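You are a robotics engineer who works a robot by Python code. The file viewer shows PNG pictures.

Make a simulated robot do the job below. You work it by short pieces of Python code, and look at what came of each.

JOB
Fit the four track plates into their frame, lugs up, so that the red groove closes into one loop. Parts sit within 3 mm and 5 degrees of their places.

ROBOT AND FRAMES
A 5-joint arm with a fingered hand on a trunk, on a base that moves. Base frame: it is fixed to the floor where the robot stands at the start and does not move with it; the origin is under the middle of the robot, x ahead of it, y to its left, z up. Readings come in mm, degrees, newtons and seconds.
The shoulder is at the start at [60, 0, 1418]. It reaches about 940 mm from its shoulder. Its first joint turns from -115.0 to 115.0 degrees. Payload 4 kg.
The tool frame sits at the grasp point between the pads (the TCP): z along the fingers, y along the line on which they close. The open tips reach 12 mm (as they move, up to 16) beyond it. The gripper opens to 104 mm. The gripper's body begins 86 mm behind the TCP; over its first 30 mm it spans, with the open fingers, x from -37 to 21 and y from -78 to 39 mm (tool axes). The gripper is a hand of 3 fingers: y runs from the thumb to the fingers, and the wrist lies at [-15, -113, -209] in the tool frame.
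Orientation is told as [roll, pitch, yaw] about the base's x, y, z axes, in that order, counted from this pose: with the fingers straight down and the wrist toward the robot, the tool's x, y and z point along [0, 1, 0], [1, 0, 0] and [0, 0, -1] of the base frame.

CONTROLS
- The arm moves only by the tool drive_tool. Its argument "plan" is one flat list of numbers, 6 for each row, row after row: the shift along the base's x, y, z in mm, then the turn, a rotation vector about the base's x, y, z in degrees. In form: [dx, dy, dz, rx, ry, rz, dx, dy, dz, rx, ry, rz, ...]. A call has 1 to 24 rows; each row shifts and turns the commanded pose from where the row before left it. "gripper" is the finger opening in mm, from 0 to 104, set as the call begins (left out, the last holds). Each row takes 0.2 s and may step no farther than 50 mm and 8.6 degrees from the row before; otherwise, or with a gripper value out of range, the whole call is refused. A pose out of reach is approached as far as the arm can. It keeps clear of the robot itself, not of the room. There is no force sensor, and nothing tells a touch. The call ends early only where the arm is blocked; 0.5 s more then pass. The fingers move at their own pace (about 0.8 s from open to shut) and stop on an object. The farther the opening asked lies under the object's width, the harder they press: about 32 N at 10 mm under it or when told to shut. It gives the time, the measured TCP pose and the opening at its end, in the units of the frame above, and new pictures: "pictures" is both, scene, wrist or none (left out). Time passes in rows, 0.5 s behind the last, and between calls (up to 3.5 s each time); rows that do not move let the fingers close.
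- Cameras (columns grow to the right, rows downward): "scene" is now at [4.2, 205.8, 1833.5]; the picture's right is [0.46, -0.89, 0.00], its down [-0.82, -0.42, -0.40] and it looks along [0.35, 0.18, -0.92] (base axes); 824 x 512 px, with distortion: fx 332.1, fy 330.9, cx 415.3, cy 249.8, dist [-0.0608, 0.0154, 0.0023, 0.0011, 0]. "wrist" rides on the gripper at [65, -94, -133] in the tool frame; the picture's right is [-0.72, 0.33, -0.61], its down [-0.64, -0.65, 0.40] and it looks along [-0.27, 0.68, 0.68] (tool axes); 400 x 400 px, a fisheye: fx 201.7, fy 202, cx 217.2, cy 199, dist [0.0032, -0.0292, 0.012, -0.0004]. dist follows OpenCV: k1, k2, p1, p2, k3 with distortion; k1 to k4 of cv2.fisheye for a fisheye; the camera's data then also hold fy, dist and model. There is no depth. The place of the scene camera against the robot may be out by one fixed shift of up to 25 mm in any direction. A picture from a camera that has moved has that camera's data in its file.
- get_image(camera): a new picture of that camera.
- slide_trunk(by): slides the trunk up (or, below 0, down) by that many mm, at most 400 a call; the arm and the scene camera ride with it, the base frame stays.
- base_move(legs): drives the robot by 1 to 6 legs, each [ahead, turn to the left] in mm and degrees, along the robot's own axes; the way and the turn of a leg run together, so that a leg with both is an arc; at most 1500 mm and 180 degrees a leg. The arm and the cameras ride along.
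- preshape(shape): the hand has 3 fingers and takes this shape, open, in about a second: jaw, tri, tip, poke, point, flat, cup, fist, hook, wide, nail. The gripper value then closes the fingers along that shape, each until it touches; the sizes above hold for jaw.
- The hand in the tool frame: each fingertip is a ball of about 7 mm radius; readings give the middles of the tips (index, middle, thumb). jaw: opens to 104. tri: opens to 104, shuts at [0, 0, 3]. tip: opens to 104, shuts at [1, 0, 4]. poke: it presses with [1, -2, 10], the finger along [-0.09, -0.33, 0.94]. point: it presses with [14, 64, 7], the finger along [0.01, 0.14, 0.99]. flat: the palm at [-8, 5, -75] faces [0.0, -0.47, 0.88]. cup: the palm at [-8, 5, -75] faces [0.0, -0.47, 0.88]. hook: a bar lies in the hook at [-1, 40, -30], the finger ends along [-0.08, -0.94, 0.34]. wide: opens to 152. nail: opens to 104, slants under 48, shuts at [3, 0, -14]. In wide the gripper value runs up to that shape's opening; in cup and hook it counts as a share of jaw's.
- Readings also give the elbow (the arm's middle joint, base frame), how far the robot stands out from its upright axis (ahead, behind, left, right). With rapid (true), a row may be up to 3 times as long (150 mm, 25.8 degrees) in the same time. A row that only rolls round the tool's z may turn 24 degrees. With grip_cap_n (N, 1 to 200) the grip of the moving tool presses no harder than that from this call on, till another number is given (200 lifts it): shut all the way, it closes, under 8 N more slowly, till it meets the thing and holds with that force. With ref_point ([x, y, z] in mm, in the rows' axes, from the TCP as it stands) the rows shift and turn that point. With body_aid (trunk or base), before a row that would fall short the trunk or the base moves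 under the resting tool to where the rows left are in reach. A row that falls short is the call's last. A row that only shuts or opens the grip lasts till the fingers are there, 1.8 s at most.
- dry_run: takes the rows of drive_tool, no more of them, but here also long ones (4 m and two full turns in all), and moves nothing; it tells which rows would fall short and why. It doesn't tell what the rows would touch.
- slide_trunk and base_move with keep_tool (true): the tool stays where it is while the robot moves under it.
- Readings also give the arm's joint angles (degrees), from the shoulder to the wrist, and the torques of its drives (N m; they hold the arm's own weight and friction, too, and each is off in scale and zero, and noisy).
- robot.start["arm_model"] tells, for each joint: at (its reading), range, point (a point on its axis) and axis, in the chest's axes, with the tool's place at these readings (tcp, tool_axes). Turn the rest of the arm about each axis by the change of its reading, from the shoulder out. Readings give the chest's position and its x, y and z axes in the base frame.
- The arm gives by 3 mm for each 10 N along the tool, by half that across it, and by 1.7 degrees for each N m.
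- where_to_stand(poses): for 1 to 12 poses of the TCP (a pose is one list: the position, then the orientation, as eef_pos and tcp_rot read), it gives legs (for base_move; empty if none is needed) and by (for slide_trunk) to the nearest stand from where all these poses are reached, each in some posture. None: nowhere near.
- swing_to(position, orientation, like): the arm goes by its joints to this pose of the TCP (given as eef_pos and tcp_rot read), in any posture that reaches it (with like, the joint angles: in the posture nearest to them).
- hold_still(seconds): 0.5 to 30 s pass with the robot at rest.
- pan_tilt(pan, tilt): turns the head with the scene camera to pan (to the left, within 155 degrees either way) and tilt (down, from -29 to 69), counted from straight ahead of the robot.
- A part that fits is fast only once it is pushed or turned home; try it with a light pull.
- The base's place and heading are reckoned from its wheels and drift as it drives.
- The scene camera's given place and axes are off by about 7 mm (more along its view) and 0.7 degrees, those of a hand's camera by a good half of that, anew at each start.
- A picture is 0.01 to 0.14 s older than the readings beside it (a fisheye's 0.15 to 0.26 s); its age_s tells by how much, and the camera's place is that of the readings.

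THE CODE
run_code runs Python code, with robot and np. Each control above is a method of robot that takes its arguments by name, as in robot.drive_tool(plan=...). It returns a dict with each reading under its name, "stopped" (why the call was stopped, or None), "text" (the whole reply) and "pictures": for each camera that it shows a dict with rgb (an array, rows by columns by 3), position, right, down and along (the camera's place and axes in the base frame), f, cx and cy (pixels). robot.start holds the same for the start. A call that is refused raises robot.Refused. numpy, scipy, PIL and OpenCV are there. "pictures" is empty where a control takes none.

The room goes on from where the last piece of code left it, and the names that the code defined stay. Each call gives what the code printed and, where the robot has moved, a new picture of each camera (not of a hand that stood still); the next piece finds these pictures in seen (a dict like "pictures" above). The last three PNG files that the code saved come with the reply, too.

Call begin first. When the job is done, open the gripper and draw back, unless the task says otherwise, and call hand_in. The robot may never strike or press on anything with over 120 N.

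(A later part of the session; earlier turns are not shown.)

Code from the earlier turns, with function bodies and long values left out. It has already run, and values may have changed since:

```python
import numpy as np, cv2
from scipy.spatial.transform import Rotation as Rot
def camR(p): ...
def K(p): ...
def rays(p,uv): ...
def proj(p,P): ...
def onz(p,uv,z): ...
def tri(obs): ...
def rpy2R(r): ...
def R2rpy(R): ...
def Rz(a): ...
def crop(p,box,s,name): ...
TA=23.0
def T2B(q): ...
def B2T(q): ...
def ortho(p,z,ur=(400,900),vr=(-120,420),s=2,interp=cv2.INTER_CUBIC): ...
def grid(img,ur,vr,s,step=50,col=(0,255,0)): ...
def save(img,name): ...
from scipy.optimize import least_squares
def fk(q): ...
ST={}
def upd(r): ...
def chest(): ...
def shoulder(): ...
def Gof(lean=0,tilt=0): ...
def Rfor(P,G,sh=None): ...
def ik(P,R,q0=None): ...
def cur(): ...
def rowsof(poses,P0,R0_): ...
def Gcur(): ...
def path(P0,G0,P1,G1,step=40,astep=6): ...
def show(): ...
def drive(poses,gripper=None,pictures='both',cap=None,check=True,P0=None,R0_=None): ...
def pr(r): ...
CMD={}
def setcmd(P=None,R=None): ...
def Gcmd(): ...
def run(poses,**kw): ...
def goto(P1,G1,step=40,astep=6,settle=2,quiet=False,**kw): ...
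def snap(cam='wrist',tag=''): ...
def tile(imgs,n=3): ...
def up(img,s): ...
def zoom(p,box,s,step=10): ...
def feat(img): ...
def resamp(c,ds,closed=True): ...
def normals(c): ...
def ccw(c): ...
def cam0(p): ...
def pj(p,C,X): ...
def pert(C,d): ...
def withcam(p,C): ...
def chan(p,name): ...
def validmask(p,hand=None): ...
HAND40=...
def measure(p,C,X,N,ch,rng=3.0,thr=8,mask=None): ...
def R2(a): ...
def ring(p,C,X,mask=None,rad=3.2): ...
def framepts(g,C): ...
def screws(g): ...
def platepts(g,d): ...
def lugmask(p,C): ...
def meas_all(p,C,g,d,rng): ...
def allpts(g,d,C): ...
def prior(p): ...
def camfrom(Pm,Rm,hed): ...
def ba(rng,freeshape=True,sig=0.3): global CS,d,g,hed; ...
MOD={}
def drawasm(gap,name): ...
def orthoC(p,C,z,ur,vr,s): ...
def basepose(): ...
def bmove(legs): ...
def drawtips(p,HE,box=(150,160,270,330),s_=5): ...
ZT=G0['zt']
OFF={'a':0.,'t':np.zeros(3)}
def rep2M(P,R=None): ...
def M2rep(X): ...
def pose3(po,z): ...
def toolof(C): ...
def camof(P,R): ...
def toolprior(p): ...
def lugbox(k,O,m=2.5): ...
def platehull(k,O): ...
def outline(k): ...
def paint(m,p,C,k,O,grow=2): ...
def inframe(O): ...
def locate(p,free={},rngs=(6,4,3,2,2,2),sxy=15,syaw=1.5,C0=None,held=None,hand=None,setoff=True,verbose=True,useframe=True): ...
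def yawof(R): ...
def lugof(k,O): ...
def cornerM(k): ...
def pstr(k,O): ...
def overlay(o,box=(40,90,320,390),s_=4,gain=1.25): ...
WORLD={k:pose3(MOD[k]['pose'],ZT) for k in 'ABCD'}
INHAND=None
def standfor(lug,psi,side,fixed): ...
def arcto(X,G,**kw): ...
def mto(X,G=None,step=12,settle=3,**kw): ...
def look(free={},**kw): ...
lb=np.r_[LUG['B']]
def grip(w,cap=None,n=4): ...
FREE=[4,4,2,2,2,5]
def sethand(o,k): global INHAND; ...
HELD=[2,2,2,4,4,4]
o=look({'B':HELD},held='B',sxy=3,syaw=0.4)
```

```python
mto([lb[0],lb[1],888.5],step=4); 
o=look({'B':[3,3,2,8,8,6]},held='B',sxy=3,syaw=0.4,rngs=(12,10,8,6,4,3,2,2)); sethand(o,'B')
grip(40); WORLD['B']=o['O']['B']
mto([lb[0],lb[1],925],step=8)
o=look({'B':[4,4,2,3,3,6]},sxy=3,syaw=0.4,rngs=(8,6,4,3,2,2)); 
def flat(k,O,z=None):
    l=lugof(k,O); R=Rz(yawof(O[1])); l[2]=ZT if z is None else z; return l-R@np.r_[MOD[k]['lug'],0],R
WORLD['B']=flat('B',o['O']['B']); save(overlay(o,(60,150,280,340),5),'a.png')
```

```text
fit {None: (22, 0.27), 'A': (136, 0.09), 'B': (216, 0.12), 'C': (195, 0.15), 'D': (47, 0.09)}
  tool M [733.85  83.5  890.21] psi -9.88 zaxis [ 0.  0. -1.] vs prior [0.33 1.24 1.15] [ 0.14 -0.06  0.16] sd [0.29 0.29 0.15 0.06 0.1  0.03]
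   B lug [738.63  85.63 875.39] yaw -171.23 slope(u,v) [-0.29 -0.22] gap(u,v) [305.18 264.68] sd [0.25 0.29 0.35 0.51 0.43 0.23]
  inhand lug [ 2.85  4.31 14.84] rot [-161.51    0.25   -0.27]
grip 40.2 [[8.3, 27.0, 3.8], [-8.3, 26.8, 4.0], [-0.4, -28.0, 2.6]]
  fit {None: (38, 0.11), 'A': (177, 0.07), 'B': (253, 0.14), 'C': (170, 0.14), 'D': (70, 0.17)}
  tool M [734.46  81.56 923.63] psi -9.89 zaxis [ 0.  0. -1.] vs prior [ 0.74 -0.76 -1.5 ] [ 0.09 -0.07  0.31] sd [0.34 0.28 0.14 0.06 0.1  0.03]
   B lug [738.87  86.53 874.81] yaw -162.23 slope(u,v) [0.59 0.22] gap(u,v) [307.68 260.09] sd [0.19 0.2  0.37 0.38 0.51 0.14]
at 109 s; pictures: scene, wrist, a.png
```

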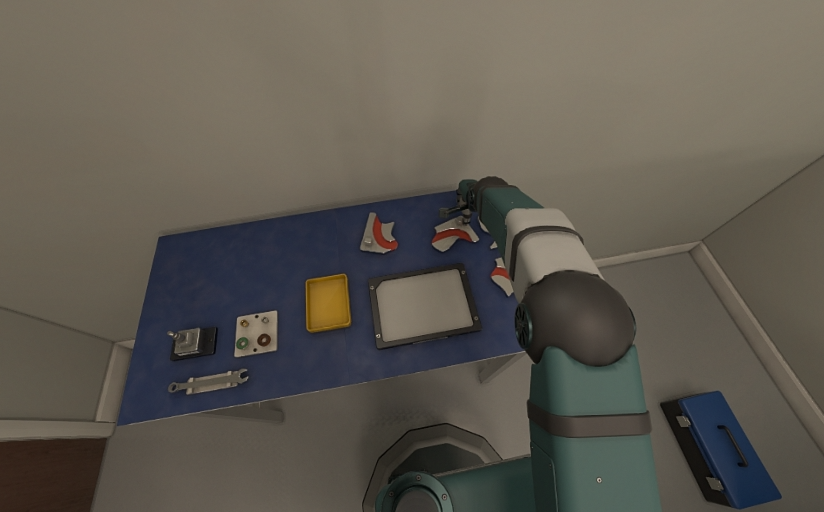

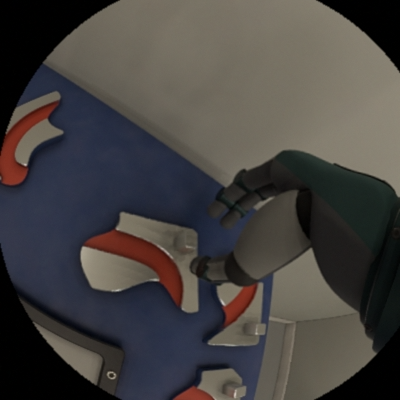

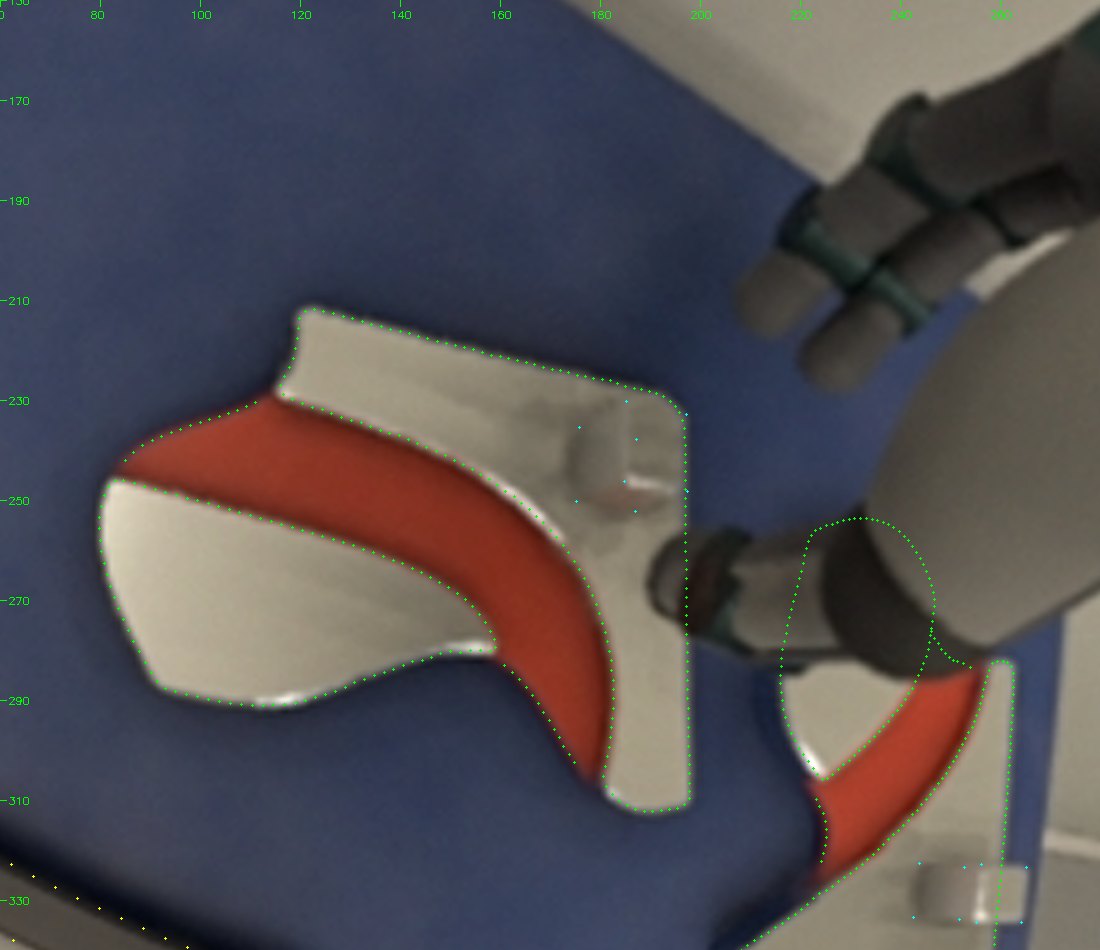

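```python
def baseM():
    x,y,h=ST['robot x, y, heading']; return np.r_[rep2M([x,y,0])[:2],h-TA+OFF['a']]
def wrap(a): return (a+180)%360-180
def biarc(b,t):
    """two arcs of equal length from pose b to pose t"""
    def sim(x):
        p=np.array(b,float)
        for L,a in((x[0],x[1]),(x[0],x[2])):
            ar=np.radians(a); c=L*np.sinc(ar/2/np.pi); h=np.radians(p[2])+ar/2; p=p+[c*np.cos(h),c*np.sin(h),a]
        return p
    dv=np.array(t[:2])-b[:2]; L=dv@[np.cos(np.radians(b[2])),np.sin(np.radians(b[2]))]
    o=least_squares(lambda x: sim(x)-t,[L/2,0,0]); x=o.x
    return [[float(x[0]),float(x[1])],[float(x[0]),float(x[2])]]
UF=18.; VR=-440.
mto([690,86,975],step=30)
r=upd(robot.preshape(shape='tip'))
lb=lugof('B',WORLD['B'])[:2]; psi=wrap(yawof(WORLD['B'][1])+180); print(lb,psi)
st_=standfor(lb,psi,'front',UF); legs=biarc(baseM(),np.r_[st_,-90]); print(baseM(),st_,legs)
r=bmove(legs); print(baseM())
arcto(M2rep([*lb,950]),Gof(),gripper=40,pictures='none')
TIP40=HAND40
TIP14=[(203,226),(212,205),(232,180),(283,145),(400,160),(400,400),(365,360),(310,255),(245,279),(222,273),(196,262),(191,250),(197,238),(208,236)]
TRI40,TRI14=TIP40,TIP14
o=look({'B':[1,1,.2,.1,.1,1]},rngs=(10,8,6,4,3,2,2)); save(overlay(o),'a.png')
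```

```text
[738.87  86.53] 17.61263966046701
[  1.55 259.74 -90.42] [ 18.   -98.17] [[179.2167189743194, 5.894019337322538], [179.2167189743194, -5.4743587326776195]]
base T [  18.01 -108.57  -90.1 ] stopped None cmd-vs-read [  6.59 -13.82  -1.65] stands [286.0, 286.0, 757.0, 326.0]
[  15.38 -103.29  -90.82]
t 118.2 T [739.71  96.76 945.5 ] yaz 19.20 rpy [-0.2, 0.0, 42.2] grip 38.9 q [-108.8, 69.3, 51.2, 22.4, -0.2] stopped None
  fit {None: (77, 0.07), 'A': (290, 0.13), 'B': (265, 0.13), 'C': (231, 0.13), 'D': (49, 0.17)}
  tool M [741.38  87.66 946.6 ] psi 18.47 zaxis [ 0.  0. -1.] vs prior [ 1.99 -2.91 -1.84] [0.1  0.01 0.31] sd [0.4  0.27 0.2  0.05 0.11 0.02]
   B lug [738.62  86.63 874.88] yaw -162.40 slope(u,v) [0.01 0.01] gap(u,v) [307.39 260.07] sd [0.14 0.16 0.17 0.1  0.1  0.12]
at 119 s; pictures: scene, wrist, a.png
```

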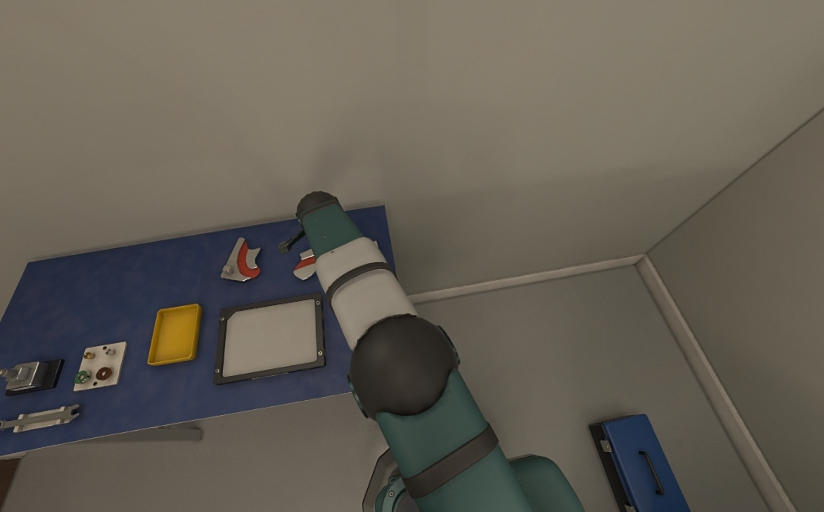

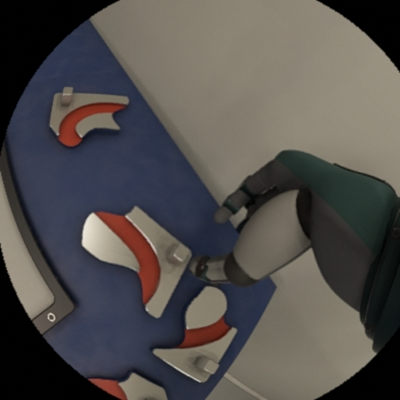

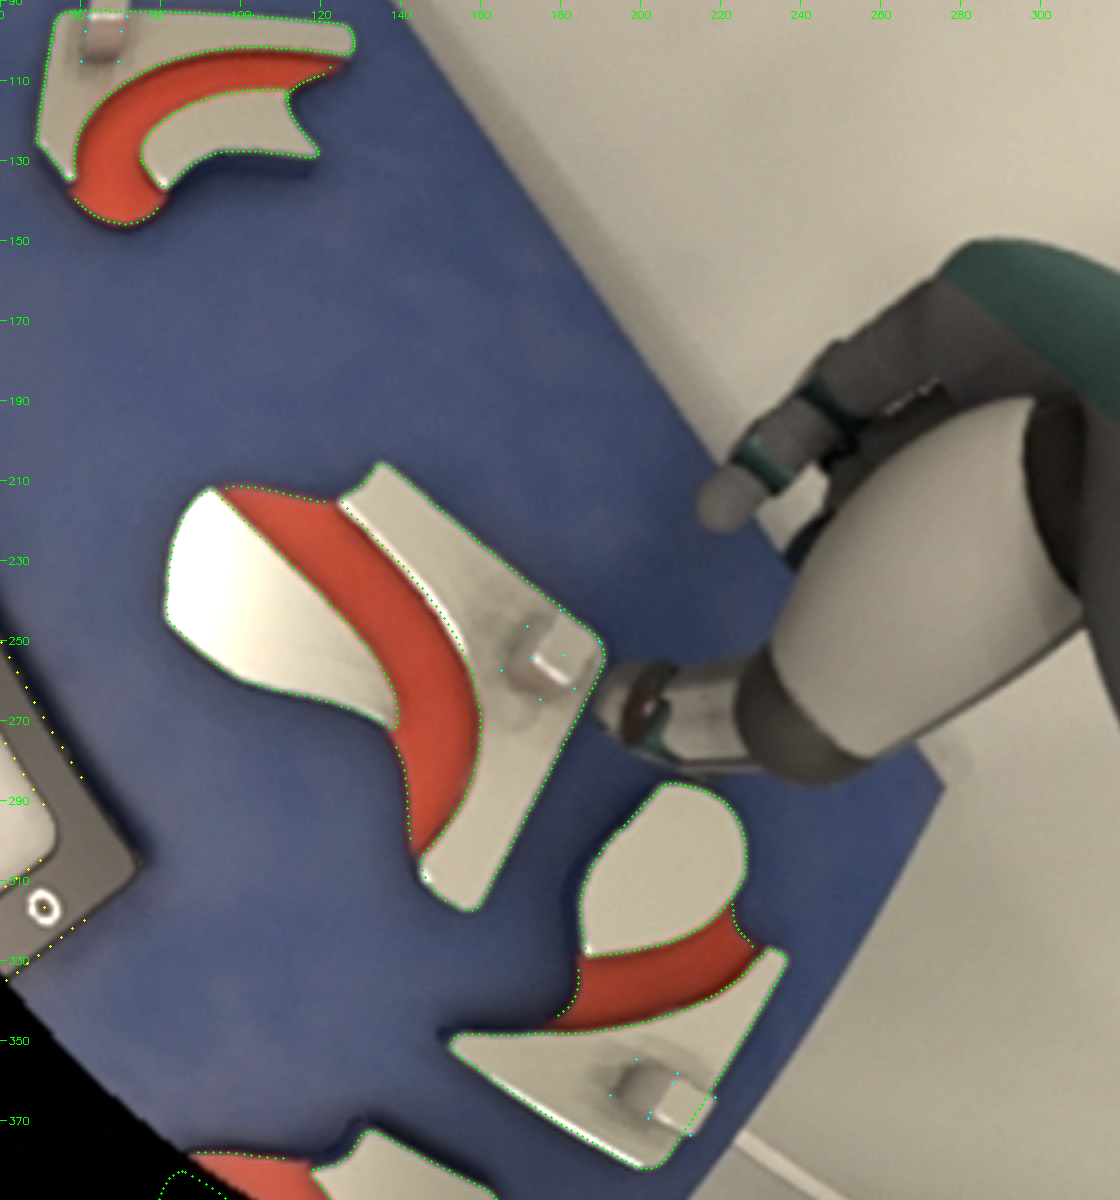

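```python
def bmove(legs):
    c0,C0=chest(); r=upd(robot.base_move(legs=legs)); c1,C1=chest()
    Rr=Rz(yawof(C1)-yawof(C0)); P=Rr@(CMD['P']-c0)+c1
    print('base M',baseM(),'stopped',r['stopped'],'cmd-vs-read',P-cur()[0],'stands',ST['stands out'])
    P[:2]=0.5*(P+cur()[0])[:2]; R=Rr@CMD['R']; setcmd(P,R); setcmd(P,Rfor(P,Gcmd()))
    return r
WORLD['B']=flat('B',o['O']['B'])
def descend(k,zt=889.5,G=None,dxy=(0,0)):
    lb=lugof(k,WORLD[k]); dz=lb[2]-ZT; lb=lb[:2]+dxy
    for z in(912+dz,900+dz,zt+dz):
        mto([*lb,z],G,step=10); o=look(sxy=3,syaw=0.4,verbose=False); e=o['tool'][0]-[*lb,z]; print('   z',z,'err',e,'psi %.2f'%o['psi'])
    for i in range(3):
        if np.abs(e).max()<0.8: break
        mto(np.r_[lb,z]+0.3*e,G,step=10); o=look(sxy=3,syaw=0.4,verbose=False); e=o['tool'][0]-[*lb,z]; print('   fix err',e)
    return o
o=descend('B',G=Gof())
grip(24); grip(0,cap=200,n=6)
o=look({'B':FREE},sxy=3,syaw=0.4); sethand(o,'B'); i1=overlay(o,(120,170,260,310),6)
mto(o['tool'][0]+[0,0,12],step=4); print(ST['grip_width'],ST['fingertips'])
o=look({'B':HELD},held='B',sxy=3,syaw=0.4); sethand(o,'B')
upd(robot.hold_still(seconds=3)); print(ST['grip_width'],ST['fingertips'])
o=look({'B':HELD},held='B',sxy=3,syaw=0.4); sethand(o,'B')
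save(tile([i1,overlay(o,(70,140,280,350),4)],2),'a.png')
```

```text
z 912.0 err [0.4  0.59 0.82] psi 18.48
   z 900.0 err [-1.17  1.04  0.93] psi 18.50
   z 889.5 err [-0.45 -0.54  0.71] psi 18.47
grip 23.3 [[0.3, 19.0, 3.5], [-9.1, -4.4, -46.4], [0.4, -19.5, 3.0]]
grip 8.4 [[0.7, 10.3, 4.1], [-7.4, -2.5, -58.8], [0.3, -14.0, 1.2]]
  fit {None: (45, 0.15), 'A': (221, 0.18), 'B': (257, 0.14), 'C': (234, 0.15), 'D': (10, 0.26)}
  tool M [738.33  86.   889.77] psi 18.50 zaxis [ 0.  0. -1.] vs prior [ 0.58 -2.97 -0.76] [ 0.12  0.03 -0.35] sd [0.31 0.28 0.21 0.05 0.11 0.03]
   B lug [737.27  86.42 874.41] yaw -162.56 slope(u,v) [0.04 0.29] gap(u,v) [306.01 260.34] sd [0.17 0.19 0.27 0.29 0.27 0.15]
  inhand lug [ 0.74 -0.89 15.37] rot [178.78  -0.13   0.26]
8.3 [[0.7, 10.3, 4.1], [-7.4, -2.5, -58.8], [0.3, -14.0, 1.2]]
  fit {None: (51, 0.08), 'A': (280, 0.15), 'B': (229, 0.12), 'C': (240, 0.14), 'D': (21, 0.24)}
  tool M [738.63  84.89 901.57] psi 18.49 zaxis [ 0. -0. -1.] vs prior [ 0.32 -3.33 -0.32] [ 0.08  0.02 -0.4 ] sd [0.32 0.24 0.2  0.04 0.11 0.03]
   B lug [738.1   83.77 886.2 ] yaw -162.43 slope(u,v) [ 2.08 -6.18] gap(u,v) [306.83 262.82] sd [0.26 0.31 0.41 0.51 0.38 0.24]
  inhand lug [-0.88 -0.85 15.37] rot [178.91  -0.01  -6.53]
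8.0 [[0.7, 10.3, 4.1], [-7.2, -1.6, -58.5], [1.3, -13.8, 1.3]]
  fit {None: (51, 0.14), 'A': (279, 0.15), 'B': (237, 0.13), 'C': (239, 0.13), 'D': (21, 0.24)}
  tool M [738.61  84.94 901.6 ] psi 18.51 zaxis [ 0. -0. -1.] vs prior [-0.05 -2.27 -0.16] [ 0.08  0.01 -0.37] sd [0.32 0.25 0.2  0.04 0.11 0.03]
   B lug [738.15  83.91 886.32] yaw -162.73 slope(u,v) [ 1.92 -6.46] gap(u,v) [306.81 262.79] sd [0.26 0.3  0.41 0.5  0.38 0.23]
  inhand lug [-0.82 -0.77 15.28] rot [178.62   0.23  -6.75]
at 134 s; pictures: scene, wrist, a.png
```

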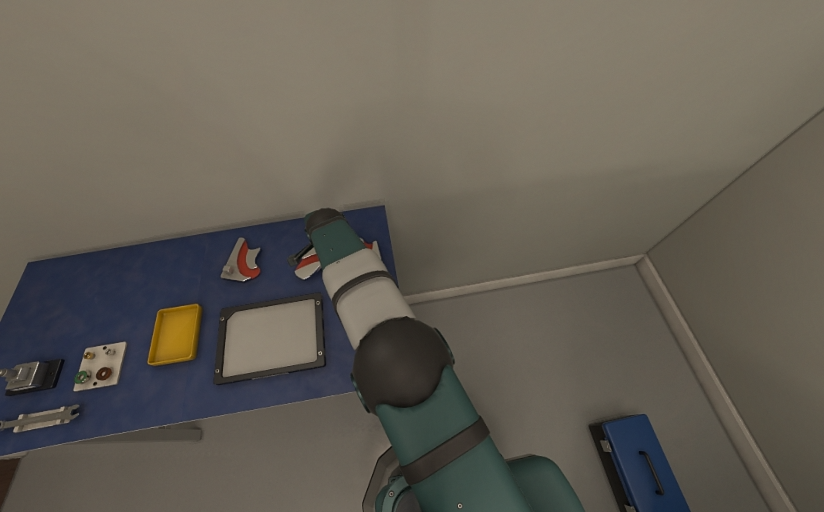

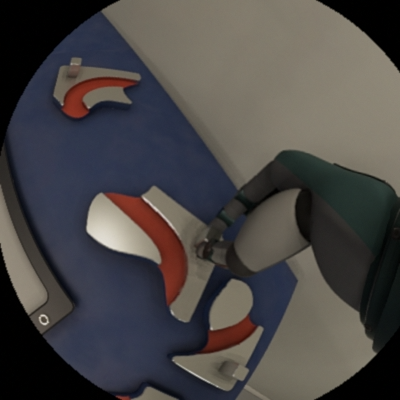

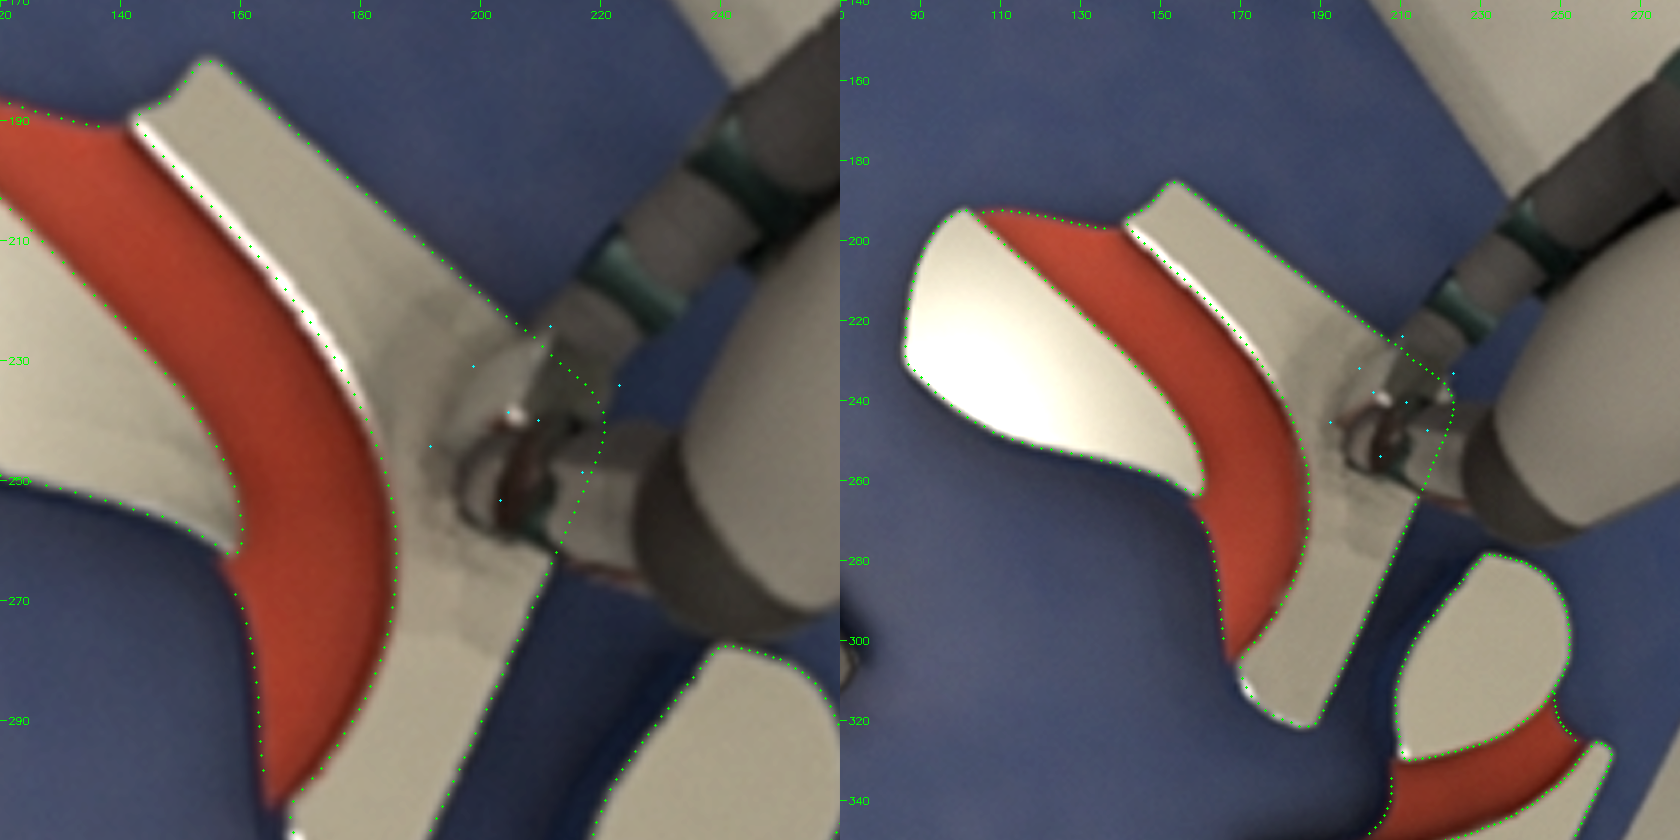

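```python
def lowest(k,O):
    P=outline(k); return (np.c_[P,np.zeros(len(P))]@O[1].T+O[0])[:,2].min()
def com(k):
    M_=cv2.moments(outline(k).astype(np.float32)); return np.array([M_['m10'],M_['m01']])/M_['m00'],M_['m00']
for k in 'ABCD': print(k,com(k)[0]-MOD[k]['lug'],com(k)[1])
x0=o['tool'][0].copy()
for dz in(7,14,21,28):
    mto(x0+[0,0,dz],step=4)
    o=look({'B':[2,2,2,8,8,4]},held='B',sxy=4,syaw=0.6,rngs=(10,8,6,4,3,2,2),verbose=False); sethand(o,'B'); print(dz,'lowest top',lowest('B',o['O']['B']),ST['grip_width'],ST['joint torques'])
save(overlay(o,(70,140,280,350),4),'a.png')
```

```text
A [18.22 30.1 ] 8079.124683113774
B [ 19.62 -32.74] 7787.844076462093
C [-15.94  30.17] 7071.43744603917
D [-15.83 -31.12] 8113.43794996059
  inhand lug [-1.19 -0.87 14.98] rot [178.43   0.32  -9.28]
7 lowest top 877.7248763029047 8.0 [-0.18, -28.19, 0.01, -7.42, -0.07, -1.01, 0.24]
  inhand lug [-1.22 -0.89 14.94] rot [178.38   0.29  -9.49]
14 lowest top 883.4645136379374 8.0 [-0.13, -27.72, 0.02, -7.92, 0.01, -0.87, 0.2]
  inhand lug [-1.46 -0.95 15.09] rot [178.28   0.01  -9.43]
21 lowest top 890.9291660558935 8.0 [-0.47, -27.43, 0.23, -8.11, 0.0, -0.94, 0.15]
  inhand lug [-1.43 -0.85 15.21] rot [178.36   0.06  -9.54]
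28 lowest top 896.9544568963823 8.0 [-0.13, -27.68, 0.24, -8.11, -0.04, -0.97, 0.23]
at 141 s; pictures: scene, wrist, a.png
```

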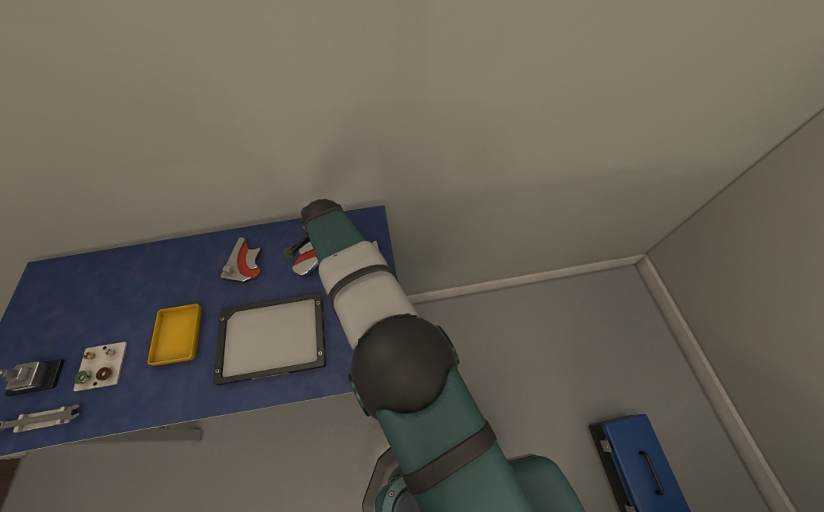

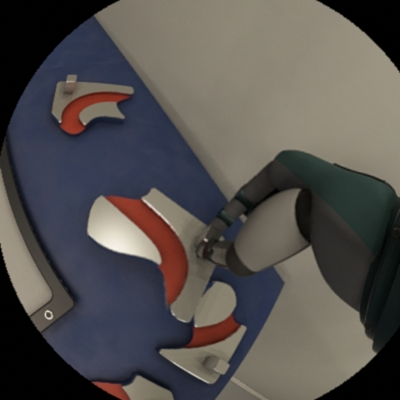

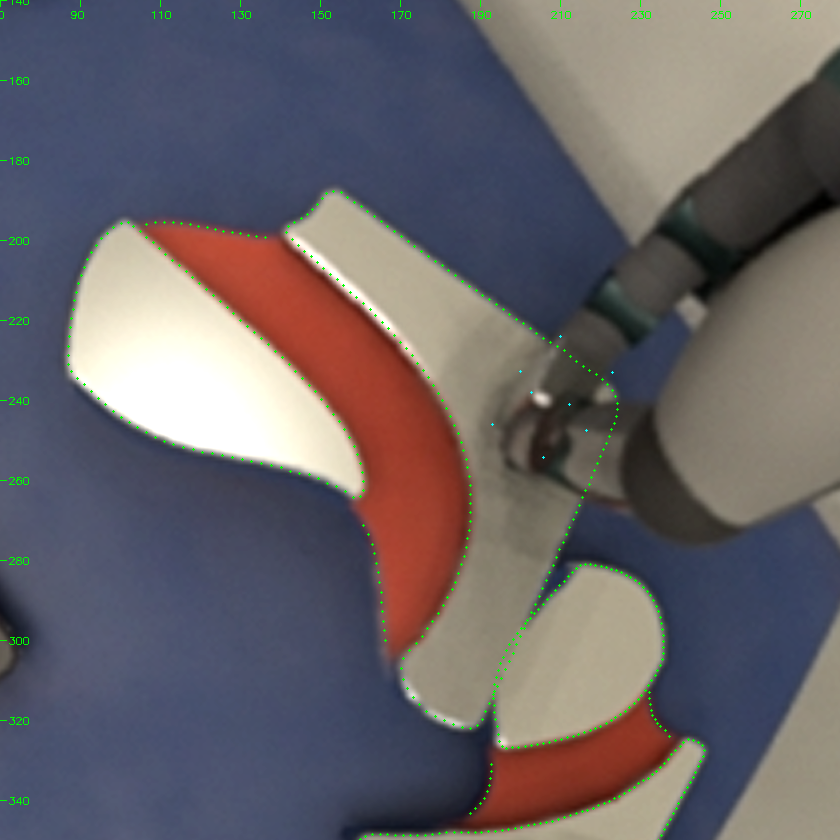

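```python
mto([x0[0],x0[1],975],step=8)
def carrypose(rad=620,z=975):
    c,C=chest(); sh=shoulder(); P=sh+C@np.array([-15,rad,0]); P[2]=z; return P
arcto(carrypose(),Gof(),step=15,pictures='none')
def toright(ub):
    b=baseM(); turn=-b[2]; a0=np.radians(b[2]); rad=(b[1]-VR)/(1-np.cos(a0))
    uend=b[0]-rad*np.sin(a0)
    return [[float(rad*np.radians(turn)),float(turn)],[float(ub-uend),0.]]
legs=toright(430); print(baseM(),legs)
r=bmove(legs)
HW=[2,2,2,6,6,4]
o=look({'B':HW},held='B',sxy=20,syaw=2,rngs=(14,12,10,8,6,4,3,2,2)); sethand(o,'B'); print(baseM())
save(overlay(o,(0,0,400,400),3),'a.png')
```

```text
t 147.0 T [ 636.84 -145.07  974.6 ] yaz 0.70 rpy [-0.1, -0.1, 23.7] grip 7.6 q [-90.6, 43.2, 99.0, 0.7, -0.1] stopped None
[  19.25 -112.27  -90.07] [[514.5720202613411, 90.06691503795088], [83.40991759406347, 0.0]]
base M [ 420.53 -428.85   -0.67] stopped None cmd-vs-read [4.91 2.9  0.2 ] stands [286.0, 286.0, 663.0, 326.0]
  fit {None: (176, 0.12), 'A': (102, 0.15), 'B': (236, 0.17), 'D': (69, 0.13)}
  tool M [464.06 183.8  974.34] psi 90.25 zaxis [ 0.    0.01 -1.  ] vs prior [-3.23 -8.28  0.33] [ 0.32 -0.15  0.51] sd [0.45 0.5  0.5  0.1  0.1  0.05]
   B lug [467.32 184.47 957.4 ] yaw -89.29 slope(u,v) [12.63 -0.29] gap(u,v) [ 29.95 130.55] sd [0.47 0.37 0.71 0.48 0.72 0.3 ]
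  inhand lug [-3.2   0.54 16.95] rot [-179.61    0.35  -12.73]
[ 424.15 -436.62    0.14]
at 153 s; pictures: scene, wrist, a.png
```

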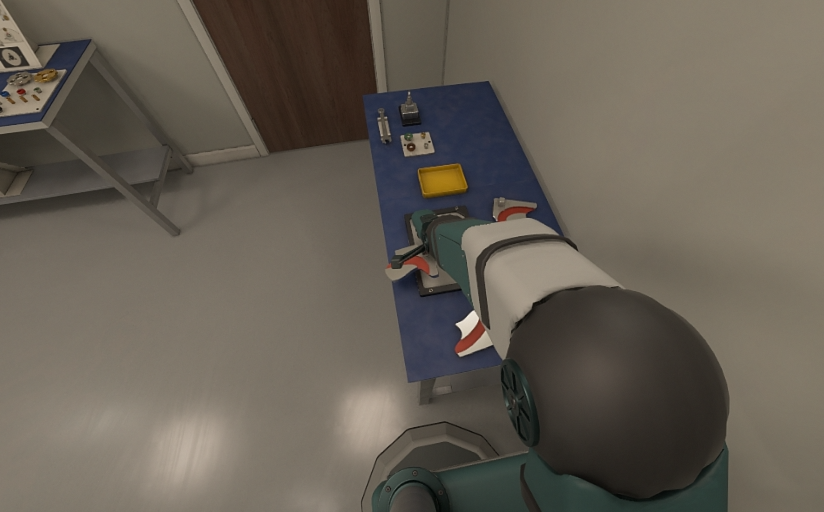

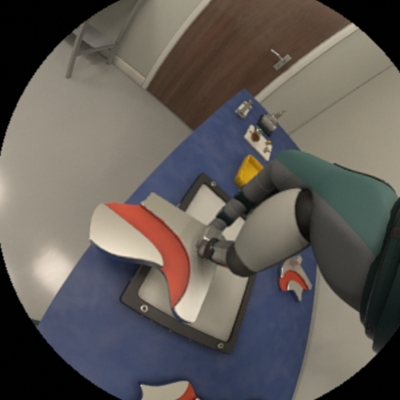

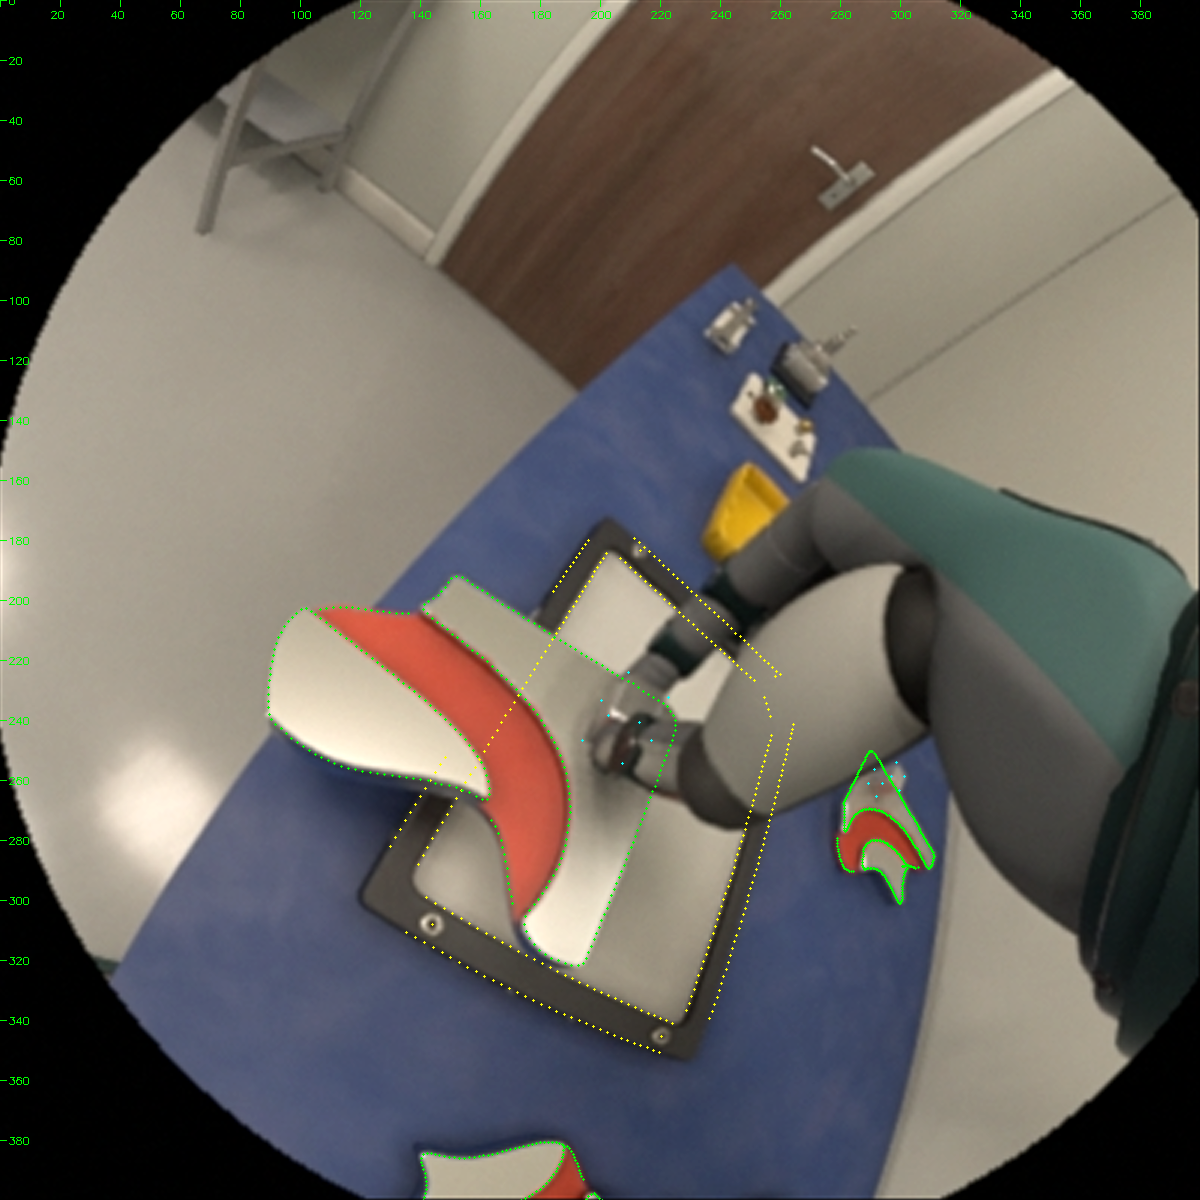

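```python
r=bmove([[80,0]])
mto([574,245,935],step=15)
o=look({'B':HW},held='B',sxy=10,syaw=1,rngs=(10,8,6,4,3,2,2)); sethand(o,'B'); print('lowest',lowest('B',o['O']['B']))
def lugto(k,o,X,**kw):
    """move so that the held plate's lug foot goes to X"""
    return mto(o['tool'][0]+np.array(X)-lugof(k,o['O'][k]),**kw)
for z in(903,894,887):
    lugto('B',o,[575,245,z],step=4)
    o=look({'B':[2,2,2,8,8,4]},held='B',sxy=3,syaw=.5,rngs=(10,8,6,4,3,2,2)); sethand(o,'B'); print('lowest',lowest('B',o['O']['B']))
save(overlay(o),'a.png')
```

```text
base M [ 504.23 -435.65    0.34] stopped None cmd-vs-read [4.43 1.24 0.1 ] stands [286.0, 286.0, 664.0, 326.0]
  fit {None: (222, 0.13), 'A': (153, 0.15), 'B': (206, 0.17)}
  tool M [575.89 246.5  935.33] psi 88.08 zaxis [ 0.01  0.   -1.  ] vs prior [1.55 1.65 0.4 ] [ 0.08 -0.29 -0.35] sd [0.28 0.43 0.25 0.1  0.06 0.04]
   B lug [579.98 246.7  918.  ] yaw -92.66 slope(u,v) [14.3  -2.78] gap(u,v) [143.43  68.99] sd [0.43 0.33 0.69 0.86 0.63 0.39]
  inhand lug [-3.94  0.25 17.36] rot [179.67   2.3  -14.55]
lowest 893.9623221822704
  fit {None: (234, 0.12), 'A': (122, 0.15), 'B': (201, 0.16)}
  tool M [571.68 244.93 922.4 ] psi 88.22 zaxis [ 0.01 -0.   -1.  ] vs prior [ 0.45 -0.15  1.18] [-0.06 -0.23 -0.44] sd [0.27 0.39 0.24 0.1  0.06 0.04]
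   B lug [575.44 245.08 905.11] yaw -92.60 slope(u,v) [13.8  -3.37] gap(u,v) [138.92  70.57] sd [0.43 0.32 0.7  0.88 0.63 0.39]
  inhand lug [-3.65  0.3  17.31] rot [179.73   2.94 -14.05]
lowest 882.1795765944049
  fit {None: (230, 0.13), 'A': (78, 0.19), 'B': (205, 0.26)}
  tool M [572.76 244.44 910.02] psi 88.11 zaxis [ 0.01 -0.   -1.  ] vs prior [-0.08 -0.95 -1.11] [-0.06 -0.26 -0.28] sd [0.32 0.35 0.22 0.09 0.08 0.04]
   B lug [573.44 244.24 893.32] yaw -94.04 slope(u,v) [ 7.5  -5.14] gap(u,v) [137.79  72.  ] sd [0.38 0.31 0.66 0.77 0.61 0.33]
  inhand lug [-0.57 -0.14 16.7 ] rot [178.34   4.9   -7.72]
lowest 881.3908063997502
  fit {None: (236, 0.12), 'A': (65, 0.14), 'B': (200, 0.23)}
  tool M [573.94 243.94 903.81] psi 88.06 zaxis [ 0.01 -0.   -1.  ] vs prior [-1.47 -1.55 -0.05] [-0.08 -0.2  -0.07] sd [0.31 0.33 0.2  0.09 0.08 0.05]
   B lug [574.06 243.93 886.74] yaw -93.98 slope(u,v) [ 3.08 -3.91] gap(u,v) [138.53  72.42] sd [0.32 0.32 0.58 0.74 0.56 0.3 ]
  inhand lug [-0.01  0.04 17.07] rot [178.02   3.8   -3.22]
lowest 881.6236788062289
at 163 s; pictures: scene, wrist, a.png
```

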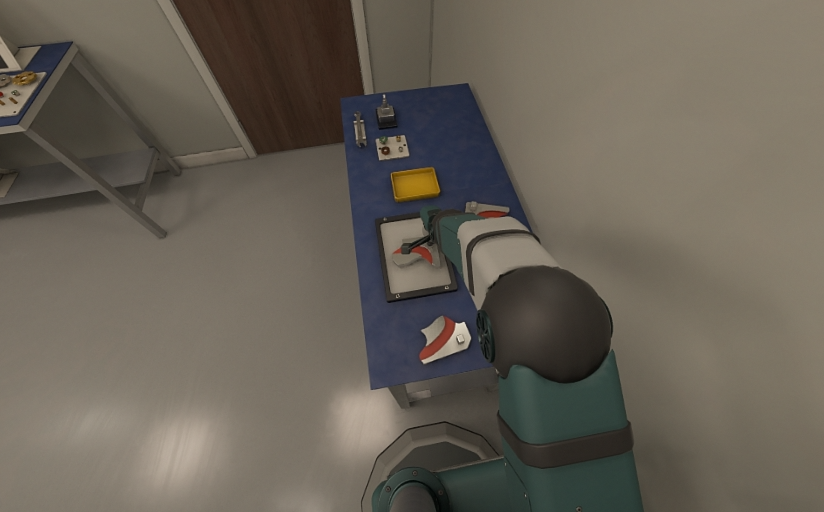

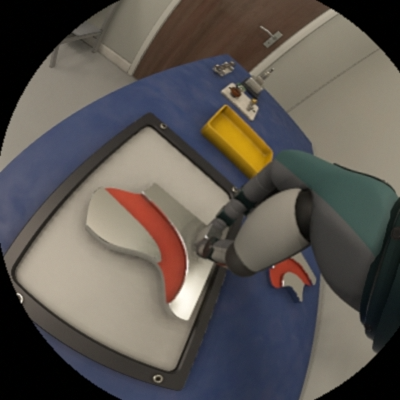

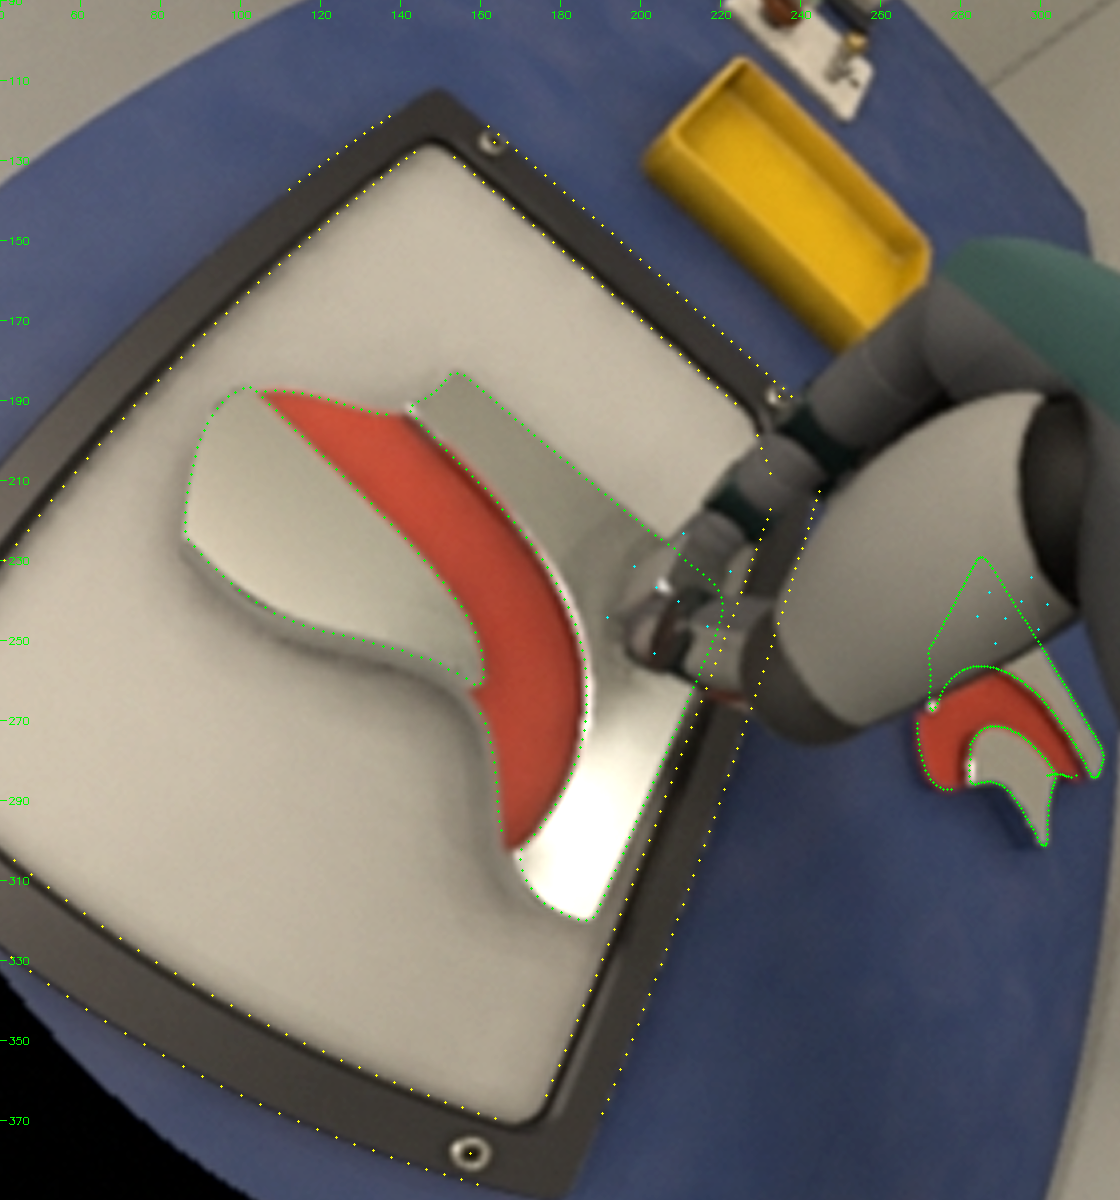

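```python
lugto('B',o,[575,245,880],step=3)
o=look({'B':[2,2,2,8,8,4]},held='B',sxy=3,syaw=.5,rngs=(6,4,3,2,2)); sethand(o,'B')
grip(40); WORLD['B']=flat('B',o['O']['B'],881)
x0=o['tool'][0].copy(); mto(x0+[0,0,40],step=8)
vs=[]
for X in([575,245,935],[590,300,935],[600,170,935],[540,200,935],[620,260,935]):
    mto(X,step=25); o=look({'B':[3,3,3,.1,.1,3]},sxy=3,syaw=.5); vs.append(o)
save(tile([overlay(v,(40,110,300,400),3) for v in vs[:4]],2),'a.png')
```

```text
fit {None: (235, 0.11), 'A': (51, 0.19), 'B': (212, 0.25)}
  tool M [574.27 244.49 898.04] psi 87.97 zaxis [ 0.01  0.   -1.  ] vs prior [-0.84 -0.26  0.38] [ 0.07 -0.23 -0.19] sd [0.32 0.31 0.19 0.08 0.09 0.05]
   B lug [573.44 244.91 881.37] yaw -93.76 slope(u,v) [-0.47 -0.95] gap(u,v) [137.87  71.4 ] sd [0.31 0.33 0.55 0.7  0.6  0.31]
  inhand lug [ 0.96  0.37 16.66] rot [178.09   0.96   0.43]
grip 39.6 [[-0.3, 26.9, 4.1], [-7.6, -3.1, -47.3], [-0.1, -27.5, 4.0]]
  fit {None: (259, 0.12), 'A': (109, 0.17), 'B': (214, 0.19)}
  tool M [575.47 245.73 932.56] psi 88.05 zaxis [ 0.01 -0.   -1.  ] vs prior [-0.4   0.47 -2.14] [-0.08 -0.3  -0.13] sd [0.28 0.42 0.24 0.1  0.06 0.04]
   B lug [573.35 244.9  881.43] yaw -93.69 slope(u,v) [-0. -0.] gap(u,v) [137.75  71.38] sd [0.28 0.34 0.52 0.1  0.1  0.24]
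  fit {None: (192, 0.14), 'A': (233, 0.11), 'B': (265, 0.16)}
  tool M [590.33 301.01 935.45] psi 87.22 zaxis [ 0.01  0.   -1.  ] vs prior [-0.68  0.74  0.12] [ 0.07 -0.34 -0.11] sd [0.29 0.6  0.2  0.13 0.06 0.05]
   B lug [573.07 244.68 881.22] yaw -93.63 slope(u,v) [0.01 0.01] gap(u,v) [137.46  71.57] sd [0.18 0.24 0.41 0.1  0.1  0.16]
  fit {None: (295, 0.12), 'B': (197, 0.22), 'C': (59, 0.31), 'D': (90, 0.16)}
  tool M [600.07 167.88 934.08] psi 85.57 zaxis [ 0.01  0.   -1.  ] vs prior [-1.23 -1.9  -0.4 ] [ 0.19 -0.28 -0.36] sd [0.38 0.24 0.2  0.06 0.1  0.03]
   B lug [572.92 246.6  880.46] yaw -93.51 slope(u,v) [-0.01 -0.  ] gap(u,v) [137.26  69.62] sd [0.47 0.71 1.01 0.1  0.1  0.36]
  fit {None: (228, 0.11), 'A': (51, 0.16), 'B': (141, 0.23), 'D': (26, 0.11)}
  tool M [538.9  202.09 935.37] psi 91.14 zaxis [ 0.01  0.   -1.  ] vs prior [-1.73  1.27  0.47] [ 0.2  -0.26 -0.25] sd [0.39 0.31 0.31 0.08 0.1  0.05]
   B lug [573.53 245.35 881.31] yaw -93.69 slope(u,v) [ 0. -0.] gap(u,v) [137.93  70.93] sd [0.63 0.64 1.03 0.1  0.1  0.35]
  fit {None: (242, 0.08), 'A': (56, 0.16), 'B': (212, 0.19)}
  tool M [620.42 259.22 935.63] psi 84.52 zaxis [ 0.01 -0.   -1.  ] vs prior [-0.11 -0.63  0.86] [-0.04 -0.2  -0.14] sd [0.28 0.56 0.24 0.13 0.06 0.05]
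   B lug [572.64 245.35 881.5 ] yaw -93.39 slope(u,v) [0.   0.01] gap(u,v) [136.95  70.83] sd [0.22 0.31 0.53 0.1  0.1  0.21]
at 178 s; pictures: scene, wrist, a.png
```

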